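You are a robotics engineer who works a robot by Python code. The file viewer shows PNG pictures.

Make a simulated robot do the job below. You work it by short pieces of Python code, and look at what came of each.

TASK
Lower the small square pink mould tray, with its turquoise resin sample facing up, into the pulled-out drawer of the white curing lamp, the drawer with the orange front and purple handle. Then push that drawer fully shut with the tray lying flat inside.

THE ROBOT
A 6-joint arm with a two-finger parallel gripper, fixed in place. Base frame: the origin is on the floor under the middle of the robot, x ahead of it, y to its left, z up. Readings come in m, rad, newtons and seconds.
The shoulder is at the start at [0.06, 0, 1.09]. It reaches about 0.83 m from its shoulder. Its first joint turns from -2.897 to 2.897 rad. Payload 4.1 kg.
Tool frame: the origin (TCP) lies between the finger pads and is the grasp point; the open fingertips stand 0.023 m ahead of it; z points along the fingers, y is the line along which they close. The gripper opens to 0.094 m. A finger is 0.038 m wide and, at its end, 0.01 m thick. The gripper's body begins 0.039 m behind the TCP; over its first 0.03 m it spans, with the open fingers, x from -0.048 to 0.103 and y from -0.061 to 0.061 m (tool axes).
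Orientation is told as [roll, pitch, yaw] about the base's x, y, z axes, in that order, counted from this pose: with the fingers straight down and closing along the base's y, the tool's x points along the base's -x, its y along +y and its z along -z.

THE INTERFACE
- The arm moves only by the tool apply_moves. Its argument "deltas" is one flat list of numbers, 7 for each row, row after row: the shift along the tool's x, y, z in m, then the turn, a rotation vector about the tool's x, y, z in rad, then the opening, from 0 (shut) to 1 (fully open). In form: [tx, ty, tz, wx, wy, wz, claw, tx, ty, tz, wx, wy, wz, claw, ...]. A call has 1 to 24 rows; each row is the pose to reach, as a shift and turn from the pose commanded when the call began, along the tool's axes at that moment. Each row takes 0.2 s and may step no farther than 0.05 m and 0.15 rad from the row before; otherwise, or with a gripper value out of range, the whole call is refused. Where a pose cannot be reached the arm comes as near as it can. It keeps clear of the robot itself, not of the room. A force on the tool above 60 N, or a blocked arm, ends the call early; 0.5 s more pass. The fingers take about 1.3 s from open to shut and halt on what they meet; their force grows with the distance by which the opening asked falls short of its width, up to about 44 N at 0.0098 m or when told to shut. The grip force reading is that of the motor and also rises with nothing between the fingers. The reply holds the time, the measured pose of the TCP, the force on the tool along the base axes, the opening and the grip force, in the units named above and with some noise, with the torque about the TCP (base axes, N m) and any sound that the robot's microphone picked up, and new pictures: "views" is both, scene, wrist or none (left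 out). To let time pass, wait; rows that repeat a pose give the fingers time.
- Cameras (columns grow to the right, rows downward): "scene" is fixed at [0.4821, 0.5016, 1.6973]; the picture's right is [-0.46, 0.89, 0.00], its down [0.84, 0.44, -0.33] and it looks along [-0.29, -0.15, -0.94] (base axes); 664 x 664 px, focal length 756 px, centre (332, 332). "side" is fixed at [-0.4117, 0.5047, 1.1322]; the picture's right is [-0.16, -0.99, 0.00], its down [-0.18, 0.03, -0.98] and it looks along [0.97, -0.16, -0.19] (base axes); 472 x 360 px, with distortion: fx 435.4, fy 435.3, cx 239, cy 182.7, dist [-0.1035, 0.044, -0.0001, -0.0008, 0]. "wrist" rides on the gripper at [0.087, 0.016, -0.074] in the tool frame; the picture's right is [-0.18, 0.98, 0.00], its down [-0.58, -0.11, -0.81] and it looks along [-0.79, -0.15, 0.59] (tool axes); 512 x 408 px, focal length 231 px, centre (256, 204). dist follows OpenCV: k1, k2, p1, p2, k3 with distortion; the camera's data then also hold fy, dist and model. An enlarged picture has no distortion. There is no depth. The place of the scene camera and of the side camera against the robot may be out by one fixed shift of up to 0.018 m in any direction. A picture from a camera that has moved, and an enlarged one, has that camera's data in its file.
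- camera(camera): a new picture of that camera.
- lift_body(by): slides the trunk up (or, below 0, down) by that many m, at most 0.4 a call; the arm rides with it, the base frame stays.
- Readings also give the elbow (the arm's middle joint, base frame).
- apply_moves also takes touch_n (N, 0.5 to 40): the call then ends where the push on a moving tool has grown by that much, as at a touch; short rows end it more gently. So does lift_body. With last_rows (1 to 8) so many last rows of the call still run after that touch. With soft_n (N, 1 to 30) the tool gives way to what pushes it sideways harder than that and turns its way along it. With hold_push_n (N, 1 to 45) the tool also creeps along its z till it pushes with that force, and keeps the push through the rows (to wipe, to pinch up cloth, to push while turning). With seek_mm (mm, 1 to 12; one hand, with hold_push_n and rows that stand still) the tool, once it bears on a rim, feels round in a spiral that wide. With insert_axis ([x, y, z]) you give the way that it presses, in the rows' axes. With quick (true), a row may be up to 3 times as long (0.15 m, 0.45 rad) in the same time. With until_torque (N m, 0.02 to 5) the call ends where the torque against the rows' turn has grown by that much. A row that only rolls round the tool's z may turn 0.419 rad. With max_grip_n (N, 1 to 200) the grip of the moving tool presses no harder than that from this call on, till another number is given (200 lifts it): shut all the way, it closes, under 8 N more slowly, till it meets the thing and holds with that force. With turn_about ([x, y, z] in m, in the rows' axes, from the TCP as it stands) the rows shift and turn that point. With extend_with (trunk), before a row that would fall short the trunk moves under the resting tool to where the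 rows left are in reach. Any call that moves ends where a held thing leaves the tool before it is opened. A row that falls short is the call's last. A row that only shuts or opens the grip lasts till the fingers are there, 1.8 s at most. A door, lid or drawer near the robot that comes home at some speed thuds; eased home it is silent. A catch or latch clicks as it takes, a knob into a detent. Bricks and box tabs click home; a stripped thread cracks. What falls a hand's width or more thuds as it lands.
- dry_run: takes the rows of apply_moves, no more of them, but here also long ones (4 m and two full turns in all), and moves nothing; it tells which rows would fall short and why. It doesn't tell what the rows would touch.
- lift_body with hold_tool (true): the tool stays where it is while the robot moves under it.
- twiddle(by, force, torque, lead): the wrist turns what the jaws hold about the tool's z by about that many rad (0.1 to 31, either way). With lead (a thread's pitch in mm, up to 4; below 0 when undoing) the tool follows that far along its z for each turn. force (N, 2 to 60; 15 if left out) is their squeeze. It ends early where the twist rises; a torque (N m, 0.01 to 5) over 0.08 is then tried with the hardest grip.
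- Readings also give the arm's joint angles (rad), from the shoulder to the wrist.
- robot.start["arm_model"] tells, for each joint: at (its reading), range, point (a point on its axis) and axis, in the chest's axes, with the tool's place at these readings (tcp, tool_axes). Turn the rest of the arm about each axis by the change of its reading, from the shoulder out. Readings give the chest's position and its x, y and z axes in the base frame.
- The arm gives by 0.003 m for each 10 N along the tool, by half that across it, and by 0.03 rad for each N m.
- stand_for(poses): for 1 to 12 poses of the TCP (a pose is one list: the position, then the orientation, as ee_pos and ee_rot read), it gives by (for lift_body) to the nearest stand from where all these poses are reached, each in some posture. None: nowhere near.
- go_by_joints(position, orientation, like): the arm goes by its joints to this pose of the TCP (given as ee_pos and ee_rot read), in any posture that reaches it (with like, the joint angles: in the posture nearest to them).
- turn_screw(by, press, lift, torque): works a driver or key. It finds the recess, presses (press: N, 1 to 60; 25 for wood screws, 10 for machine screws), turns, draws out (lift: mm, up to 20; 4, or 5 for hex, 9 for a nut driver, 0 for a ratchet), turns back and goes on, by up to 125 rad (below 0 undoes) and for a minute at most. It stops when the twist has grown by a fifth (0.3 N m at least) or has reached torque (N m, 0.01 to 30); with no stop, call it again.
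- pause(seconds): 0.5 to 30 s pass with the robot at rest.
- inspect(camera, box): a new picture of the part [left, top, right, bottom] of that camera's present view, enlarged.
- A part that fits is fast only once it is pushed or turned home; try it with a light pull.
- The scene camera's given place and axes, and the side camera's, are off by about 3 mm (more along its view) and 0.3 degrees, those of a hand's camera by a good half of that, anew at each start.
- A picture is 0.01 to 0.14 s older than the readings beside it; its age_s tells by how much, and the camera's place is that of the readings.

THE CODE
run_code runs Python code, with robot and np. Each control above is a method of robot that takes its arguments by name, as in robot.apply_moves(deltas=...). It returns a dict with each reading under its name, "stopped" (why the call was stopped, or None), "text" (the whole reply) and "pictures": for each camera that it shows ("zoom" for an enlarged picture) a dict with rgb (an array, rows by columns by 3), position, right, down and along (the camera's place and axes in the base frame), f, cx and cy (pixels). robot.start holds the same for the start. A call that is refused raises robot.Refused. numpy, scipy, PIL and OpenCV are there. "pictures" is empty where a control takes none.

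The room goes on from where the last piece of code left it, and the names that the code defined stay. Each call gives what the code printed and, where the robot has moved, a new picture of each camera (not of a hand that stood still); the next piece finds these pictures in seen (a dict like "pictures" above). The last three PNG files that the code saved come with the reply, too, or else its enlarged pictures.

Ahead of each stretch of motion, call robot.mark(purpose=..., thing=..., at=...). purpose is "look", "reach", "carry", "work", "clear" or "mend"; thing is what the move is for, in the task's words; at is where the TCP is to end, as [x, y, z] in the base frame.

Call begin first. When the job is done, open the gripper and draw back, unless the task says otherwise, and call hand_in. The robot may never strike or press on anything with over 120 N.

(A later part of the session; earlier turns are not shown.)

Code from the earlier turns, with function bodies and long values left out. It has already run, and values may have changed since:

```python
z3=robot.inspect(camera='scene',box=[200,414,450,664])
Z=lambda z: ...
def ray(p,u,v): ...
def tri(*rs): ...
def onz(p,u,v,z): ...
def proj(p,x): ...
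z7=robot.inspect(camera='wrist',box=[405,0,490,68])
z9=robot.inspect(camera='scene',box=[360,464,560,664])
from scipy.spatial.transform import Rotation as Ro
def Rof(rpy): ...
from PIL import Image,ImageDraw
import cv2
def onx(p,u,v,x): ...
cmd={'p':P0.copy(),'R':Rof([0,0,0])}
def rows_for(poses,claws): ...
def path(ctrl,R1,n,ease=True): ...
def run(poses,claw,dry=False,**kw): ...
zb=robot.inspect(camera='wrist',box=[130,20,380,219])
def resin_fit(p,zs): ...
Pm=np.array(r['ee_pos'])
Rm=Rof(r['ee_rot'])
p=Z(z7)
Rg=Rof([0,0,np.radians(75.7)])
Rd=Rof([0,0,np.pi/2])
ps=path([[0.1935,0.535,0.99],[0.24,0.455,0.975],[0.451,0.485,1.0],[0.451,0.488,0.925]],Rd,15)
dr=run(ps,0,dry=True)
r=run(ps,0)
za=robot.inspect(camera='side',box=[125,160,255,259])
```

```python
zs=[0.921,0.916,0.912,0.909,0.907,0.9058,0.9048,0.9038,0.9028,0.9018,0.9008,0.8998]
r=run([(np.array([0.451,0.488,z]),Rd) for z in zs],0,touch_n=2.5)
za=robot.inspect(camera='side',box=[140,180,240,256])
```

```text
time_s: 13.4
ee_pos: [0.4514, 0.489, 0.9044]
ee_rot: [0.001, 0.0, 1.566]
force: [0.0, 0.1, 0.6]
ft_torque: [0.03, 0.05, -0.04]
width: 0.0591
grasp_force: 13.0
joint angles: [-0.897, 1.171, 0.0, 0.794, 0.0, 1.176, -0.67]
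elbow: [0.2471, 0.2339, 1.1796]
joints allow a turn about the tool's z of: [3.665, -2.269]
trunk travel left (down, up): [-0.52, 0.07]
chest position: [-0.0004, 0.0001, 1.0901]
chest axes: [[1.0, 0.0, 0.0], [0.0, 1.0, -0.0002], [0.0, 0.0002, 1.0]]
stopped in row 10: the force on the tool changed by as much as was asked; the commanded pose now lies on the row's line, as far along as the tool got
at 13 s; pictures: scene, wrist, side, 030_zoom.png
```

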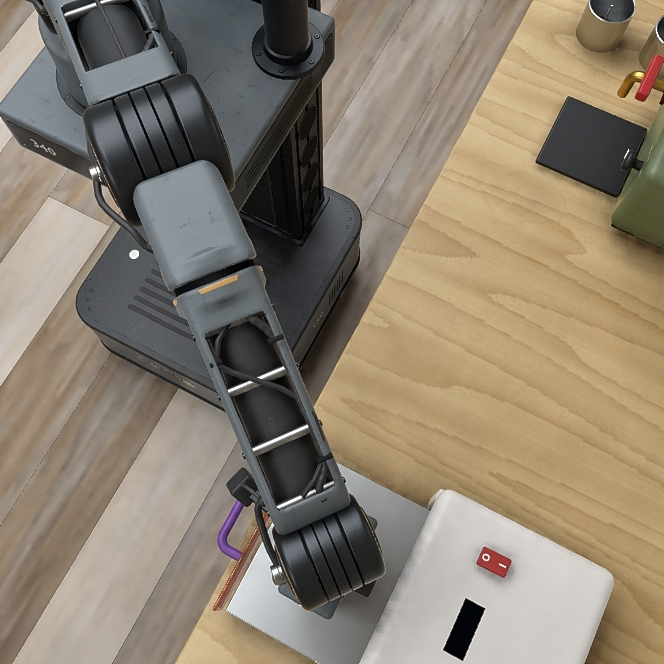

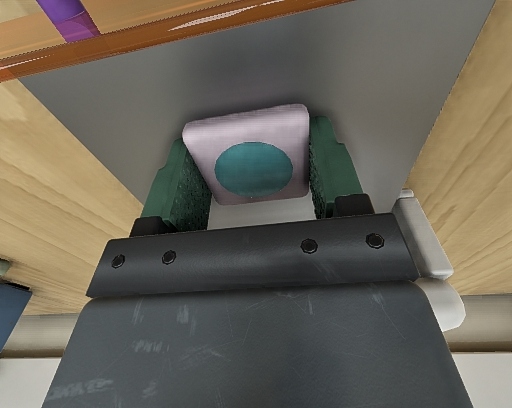

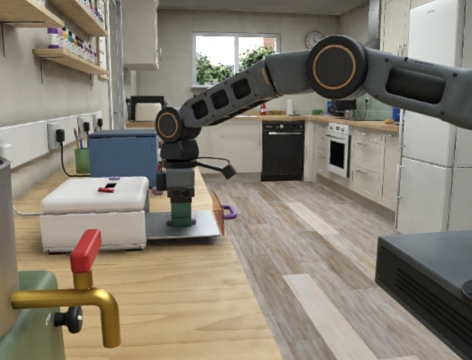

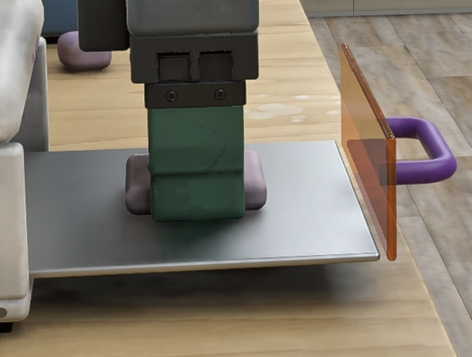

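```python
cmd['p']=np.array([0.451,0.488,0.9044])
Rp=Ro.from_euler('x',0.35).as_matrix()@Rd
ps=path([[0.451,0.492,0.99],[0.451,0.46,1.0],[0.451,0.335,1.0],[0.451,0.328,0.96],[0.451,0.338,0.898]],Rp,15)
# keep the hand upright till the fingers are off the tray
fr=np.clip((np.arange(1,16)-3)/11,0,1);fr=3*fr**2-2*fr**3
ps=[(p_,Ro.from_euler('x',0.35*f).as_matrix()@Rd) for (p_,_),f in zip(ps,fr)]
cl=0.82*(1-np.clip((np.arange(1,16)-4)/8,0,1))
for (p_,R_),c_ in zip(ps,cl):
    a=p_+R_@[.019,0,.023];b=p_+R_@[-.019,0,.023];print(p_.round(3),a[1:].round(3),b[1:].round(3),round(c_,2))
    if a[1]<0.425 and b[1]>0.405: assert min(a[2],b[2])>0.943
    if b[1]>0.372 and a[1]<0.42: assert min(a[2],b[2])>0.915
dr=run(ps,cl,dry=True);print(dr['text']);assert 'every row' in dr['text']
robot.mark(purpose='clear',thing='pink mould tray',at=[0.451,0.488,0.9044])
r=run([(cmd['p'],cmd['R'])],0.82)
assert r['width']>0.072
robot.mark(purpose='reach',thing='purple handle of the drawer',at=[0.451,0.338,0.898])
r=run(ps,cl)
za=robot.inspect(camera='side',box=[140,170,280,276])
```

```text
[0.451 0.488 0.908] [0.469 0.885] [0.507 0.885] 0.82
[0.451 0.488 0.917] [0.469 0.894] [0.507 0.894] 0.82
[0.451 0.487 0.932] [0.468 0.909] [0.506 0.909] 0.82
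[0.451 0.483 0.951] [0.464 0.928] [0.502 0.928] 0.82
[0.451 0.47  0.969] [0.452 0.946] [0.49  0.947] 0.72
[0.451 0.449 0.982] [0.431 0.958] [0.469 0.96 ] 0.62
[0.451 0.423 0.987] [0.406 0.962] [0.444 0.966] 0.51
[0.451 0.396 0.985] [0.381 0.96 ] [0.418 0.965] 0.41
[0.451 0.371 0.978] [0.357 0.952] [0.394 0.959] 0.31
[0.451 0.35  0.964] [0.337 0.937] [0.374 0.946] 0.2
[0.451 0.339 0.945] [0.327 0.917] [0.363 0.928] 0.1
[0.451 0.336 0.926] [0.325 0.898] [0.361 0.91 ] 0.0
[0.451 0.336 0.911] [0.326 0.883] [0.362 0.896] 0.0
[0.451 0.337 0.901] [0.328 0.873] [0.363 0.886] 0.0
[0.451 0.338 0.898] [0.328 0.87 ] [0.364 0.883] 0.0
every row is in reach
time_s: 14.2
ee_pos: [0.4497, 0.4871, 0.9049]
ee_rot: [0.001, 0.0, 1.566]
force: [0.2, -0.6, 0.3]
mean force: [-0.06, -0.05, 1.19]
ft_torque: [0.02, 0.03, -0.04]
width: 0.0769
grasp_force: 0.1
joint angles: [-0.895, 1.164, 0.0, 0.808, 0.0, 1.169, -0.672]
elbow: [0.246, 0.2323, 1.1796]
joints allow a turn about the tool's z of: [3.665, -2.269]
trunk travel left (down, up): [-0.52, 0.07]
chest position: [-0.0004, 0.0001, 1.0901]
chest axes: [[1.0, 0.0, 0.0], [0.0, 1.0, -0.0002], [0.0, 0.0002, 1.0]]
time_s: 17.6
ee_pos: [0.4519, 0.339, 0.8983]
ee_rot: [0.001, -0.351, 1.573]
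force: [-0.1, -0.9, 0.0]
ft_torque: [-0.03, -0.03, 0.0]
width: 0.0412
grasp_force: 0.0
joint angles: [-0.616, 0.733, 0.0, 1.705, 0.552, 0.567, -1.405]
elbow: [0.2533, 0.1361, 1.2981]
joints allow a turn about the tool's z of: [4.363, -1.571]
trunk travel left (down, up): [-0.52, 0.07]
chest position: [-0.0004, 0.0001, 1.0901]
chest axes: [[1.0, 0.0, 0.0], [0.0, 1.0, -0.0002], [0.0, 0.0002, 1.0]]
at 18 s; pictures: scene, wrist, side, 035_zoom.png
```

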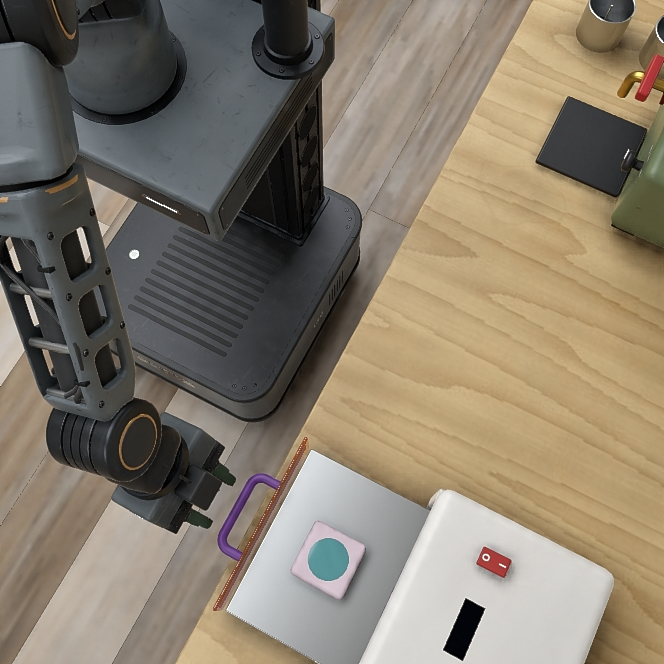

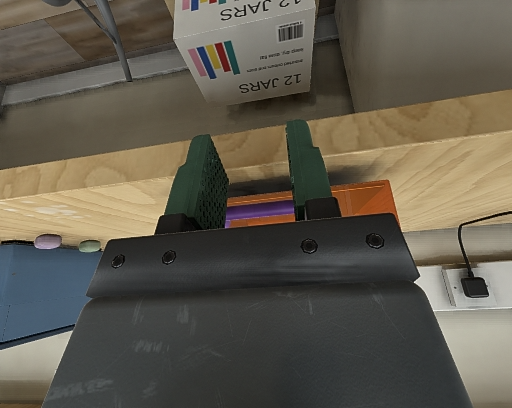

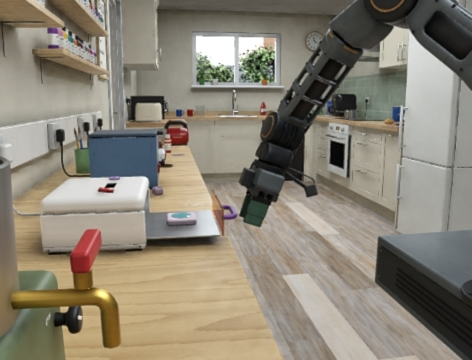

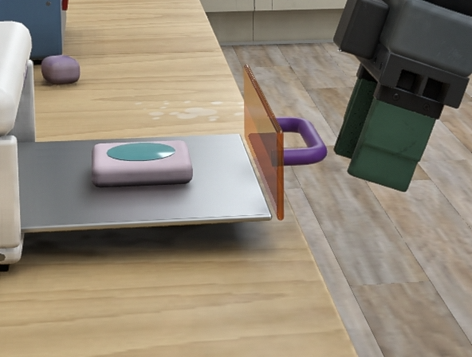

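```python
c=robot.camera(camera='wrist');print(c['text'],[k for k in c])
zc=robot.inspect(camera='scene',box=[160,420,380,640])
zb=robot.inspect(camera='wrist',box=[160,100,410,299])
print('handle',tri(ray(Z(z3),100,256),ray(c['pictures']['wrist'],260,210)))
p=c['pictures']['wrist'];o,d=ray(p,260,210);print('handle at y .3835',o+d*(0.3835-o[1])/d[1])
ys=np.linspace(0.35,0.51,17)
print(run([(np.array([0.451,y,0.898]),Rp) for y in ys],0.3,dry=True)['text'])
```

```text
taken ['stopped', 'text', 'taken', 'pictures']
handle (array([0.4543, 0.377 , 0.9013]), [0.0005, 0.0005])
handle at y .3835 [0.45570625 0.3835     0.89957182]
every row is in reach
at 20 s; pictures: scene, wrist, side, 038_zoom.png, 039_zoom.png
```

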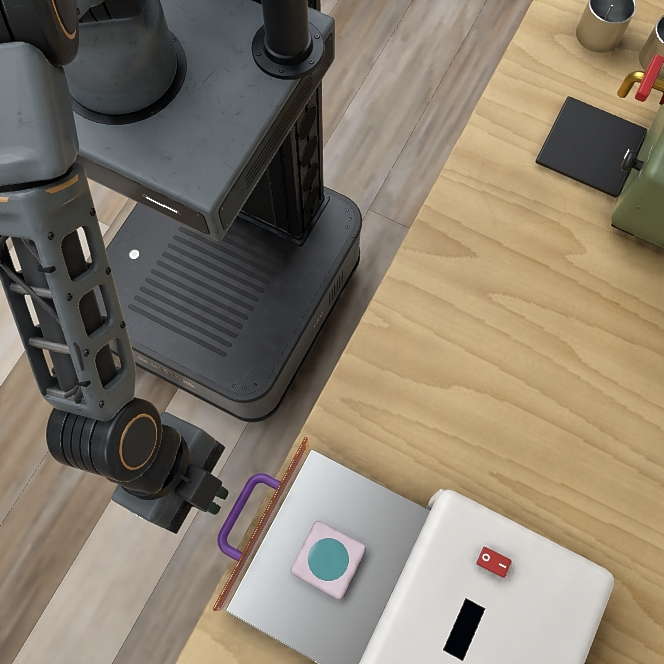

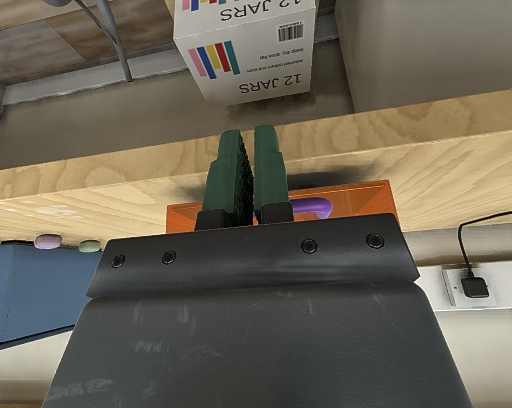

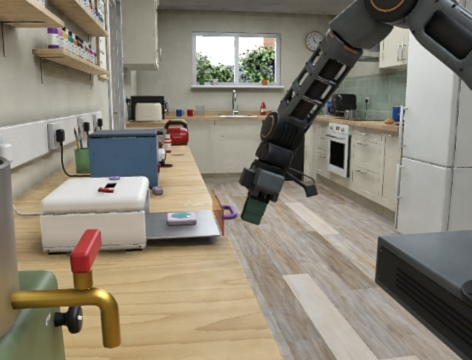

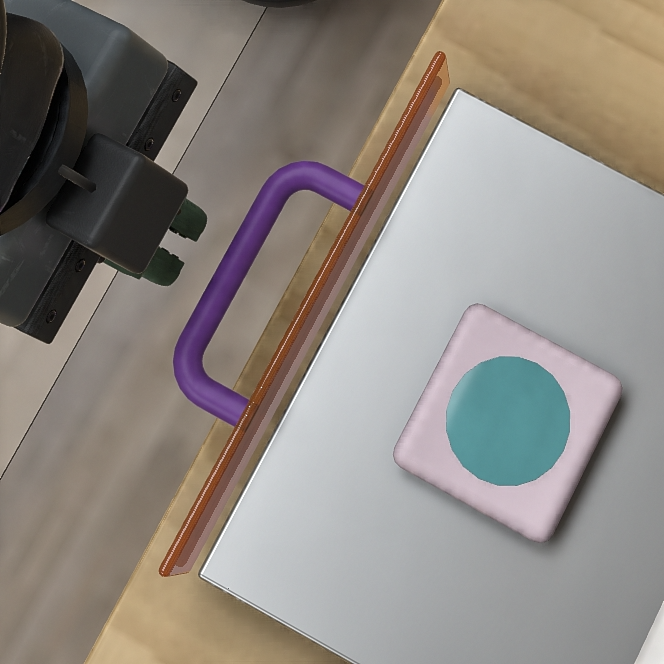

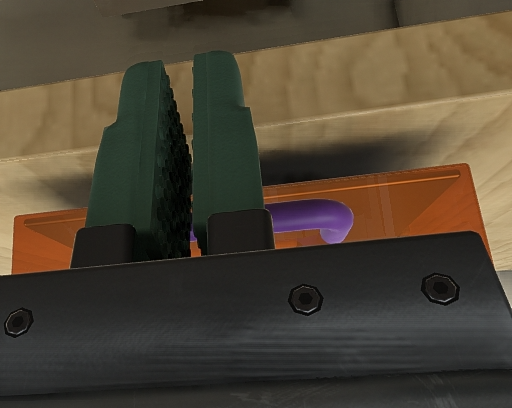

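```python
ys=list(np.linspace(0.353,0.485,11))+[0.489,0.492,0.494,0.496,0.4975,0.499,0.5005,0.502,0.5035,0.505,0.5065,0.508]
robot.mark(purpose='work',thing='drawer of the curing lamp',at=[0.451,0.498,0.898])
r=run([(np.array([0.451,y,0.898]),Rp) for y in ys],0.0,touch_n=12)
za=robot.inspect(camera='side',box=[110,170,220,254])
```

```text
time_s: 28.5
ee_pos: [0.451, 0.5016, 0.8977]
ee_rot: [0.007, -0.347, 1.573]
force: [0.1, -1.2, -0.9]
ft_torque: [-0.01, -0.03, 0.02]
width: 0.0001
grasp_force: 5.2
joint angles: [-0.843, 1.038, 0.0, 1.108, 0.339, 0.766, -0.948]
elbow: [0.2517, 0.2171, 1.2165]
joints allow a turn about the tool's z of: [3.84, -1.92]
trunk travel left (down, up): [-0.52, 0.07]
chest position: [-0.0003, 0.0, 1.0901]
chest axes: [[1.0, 0.0007, -0.0001], [-0.0007, 1.0, -0.0001], [0.0001, 0.0001, 1.0]]
stopped in row 22: the force on the tool changed by as much as was asked; the commanded pose now lies on the row's line, as far along as the tool got
at 28 s; pictures: scene, wrist, side, 043_zoom.png
```

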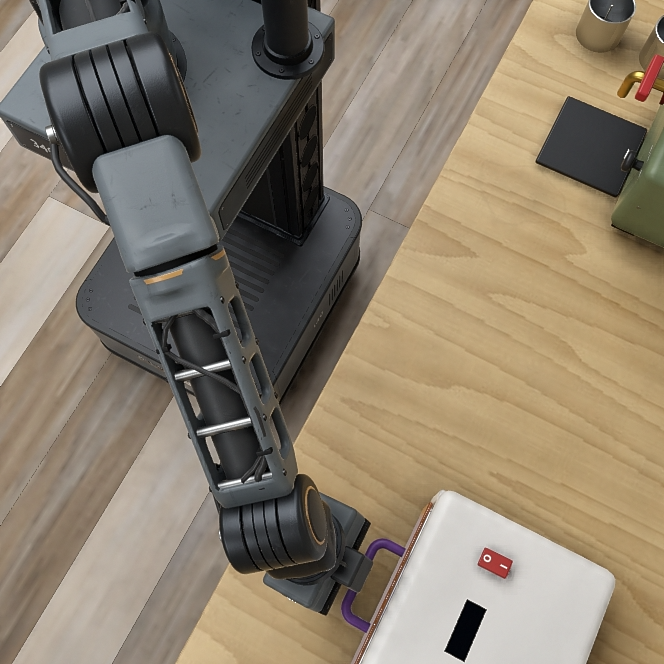

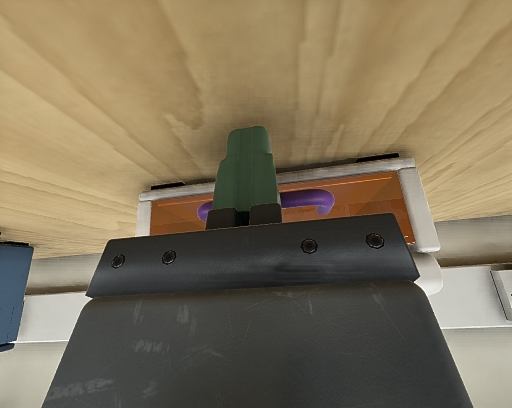

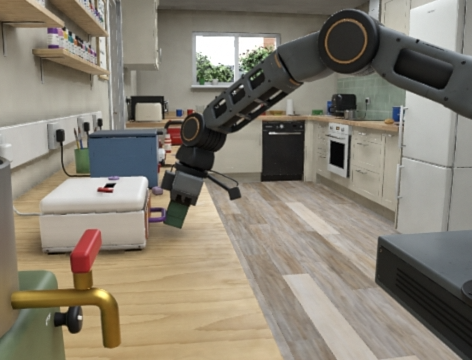

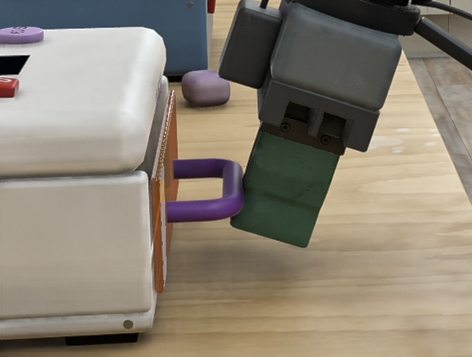

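```python
zd=robot.inspect(camera='scene',box=[360,464,560,664])
def dark(p):
    m=(p['rgb'].max(2)<25).astype(np.uint8);m[:400]=0;m[:,:200]=0
    M=cv2.moments(m);return onz(p,M['m10']/M['m00'],M['m01']/M['m00'],0.9686)
print('lamp display before/after',dark(Z(z9)),dark(Z(zd)))
ze=robot.inspect(camera='scene',box=[360,480,470,590])
zf=robot.inspect(camera='wrist',box=[310,140,460,260])
```

```text
lamp display before/after [0.4527 0.62   0.9686] [0.4529 0.6214 0.9686]
at 28 s; pictures: 045_zoom.png, 046_zoom.png, 047_zoom.png
```

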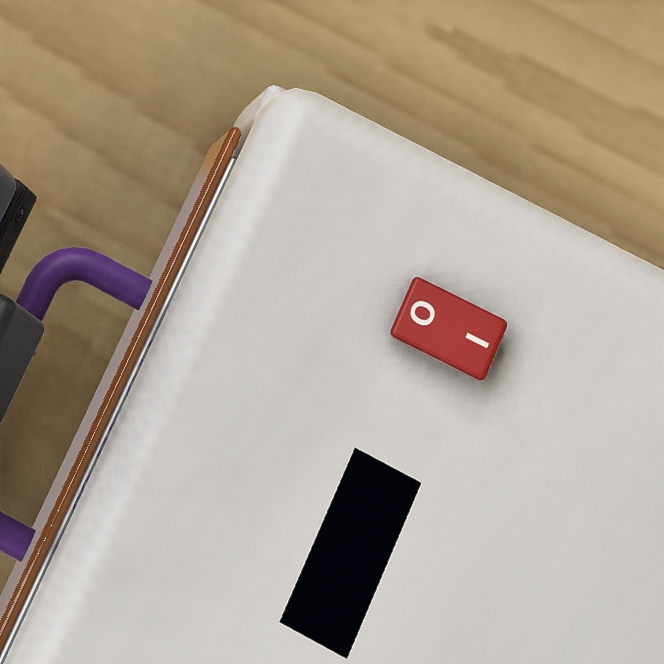

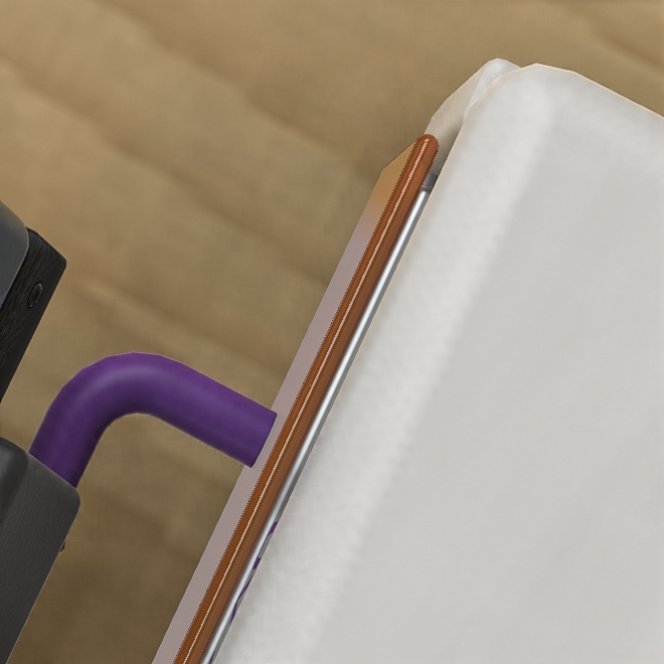

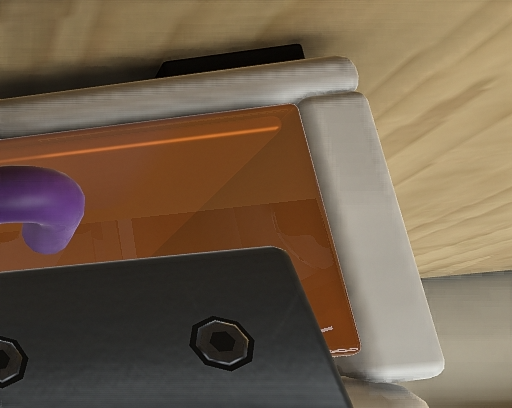

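```python
print('front top',onz(Z(ze),428,138,0.935),'plate edge',onz(Z(ze),423,191,0.887))
cmd['p']=np.array([0.451,0.5016,0.898])
ps=path([[0.451,0.44,0.90],[0.451,0.39,0.965]],Rp,10)
cl=np.clip((np.arange(1,11)-1)/6,0,1)
robot.mark(purpose='clear',thing='drawer of the curing lamp',at=[0.451,0.39,0.965])
r=run(ps,cl)
za=robot.inspect(camera='side',box=[110,170,220,254])
ze2=robot.inspect(camera='scene',box=[360,480,470,590])
zf=robot.inspect(camera='wrist',box=[170,130,360,281])
```

```text
front top [0.3601 0.5482 0.935 ] plate edge [0.361  0.5543 0.887 ]
time_s: 30.8
ee_pos: [0.4509, 0.3891, 0.9656]
ee_rot: [-0.003, -0.351, 1.573]
force: [0.0, -0.8, -0.2]
ft_torque: [-0.01, -0.01, -0.01]
width: 0.0937
grasp_force: 0.1
joint angles: [-0.696, 0.675, 0.0, 1.562, 0.414, 0.712, -1.166]
elbow: [0.2317, 0.1434, 1.3095]
joints allow a turn about the tool's z of: [4.189, -1.745]
trunk travel left (down, up): [-0.52, 0.07]
chest position: [-0.0004, 0.0001, 1.0901]
chest axes: [[1.0, 0.0, 0.0], [0.0, 1.0, -0.0001], [0.0, 0.0001, 1.0]]
at 31 s; pictures: scene, wrist, side, 049_zoom.png, 050_zoom.png, 051_zoom.png
```

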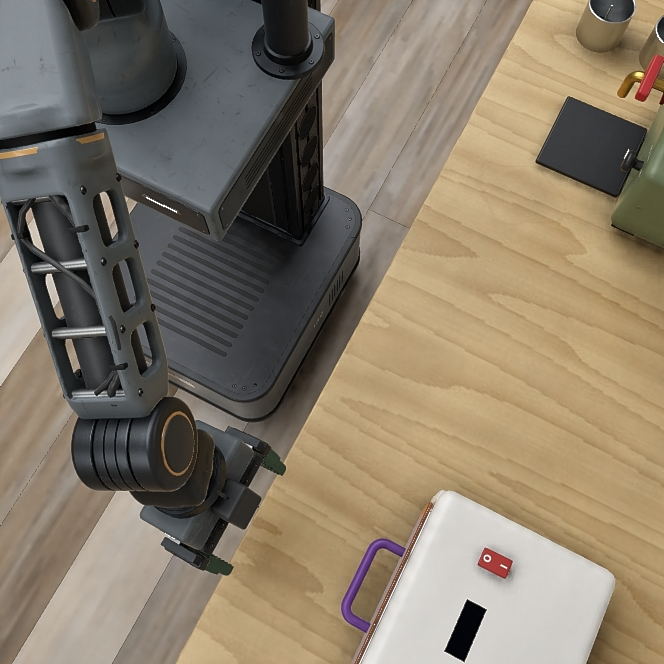

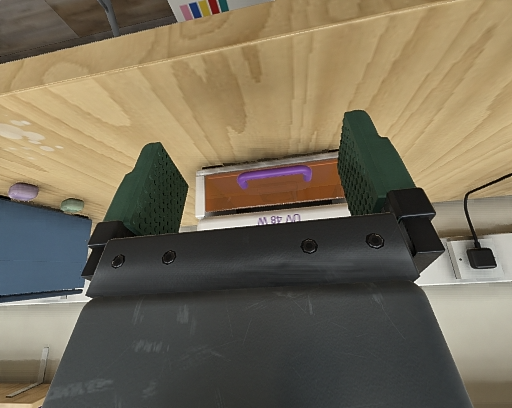

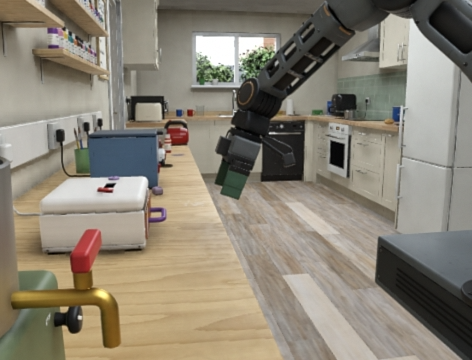

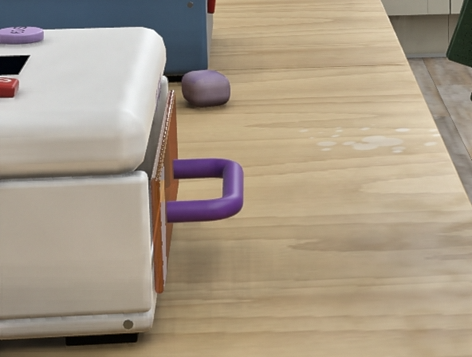

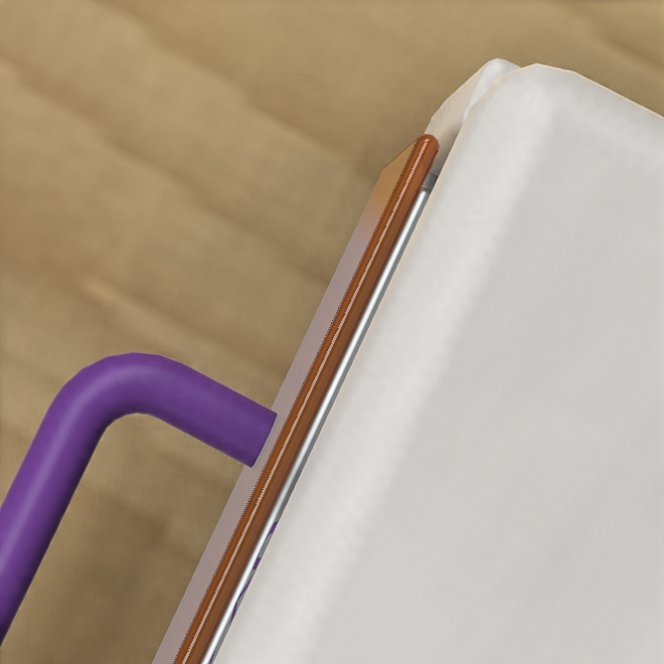

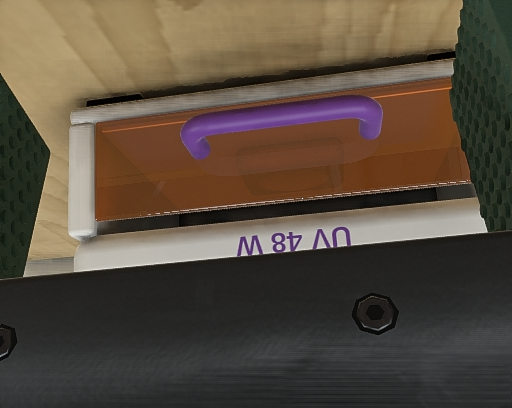

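```python
zg=robot.inspect(camera='wrist',box=[235,160,321,228])
p=Z(zg);g=cv2.GaussianBlur(p['rgb'].astype(np.float32),(0,0),1.5)
reg=g[170:260,110:400].reshape(-1,3);lo=np.percentile(reg,1,0);hi=np.percentile(reg,99,0)
im=Image.fromarray((np.clip((g-lo)/(hi-lo),0,1)*255).astype(np.uint8));d=ImageDraw.Draw(im)
for sx in(-1,1):
  for sy in(-1,1):
    q=proj(p,[0.4505+sx*.0295,0.488+0.140+sy*.0295,0.893]);d.ellipse([q[0]-2,q[1]-2,q[0]+2,q[1]+2],fill='lime')
im.save('inside.png')
```

```text
at 31 s; pictures: inside.png
```

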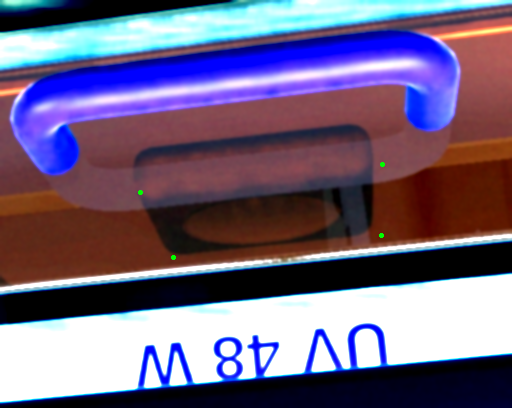

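Request:
hand_in()

```text
Handed in.
```

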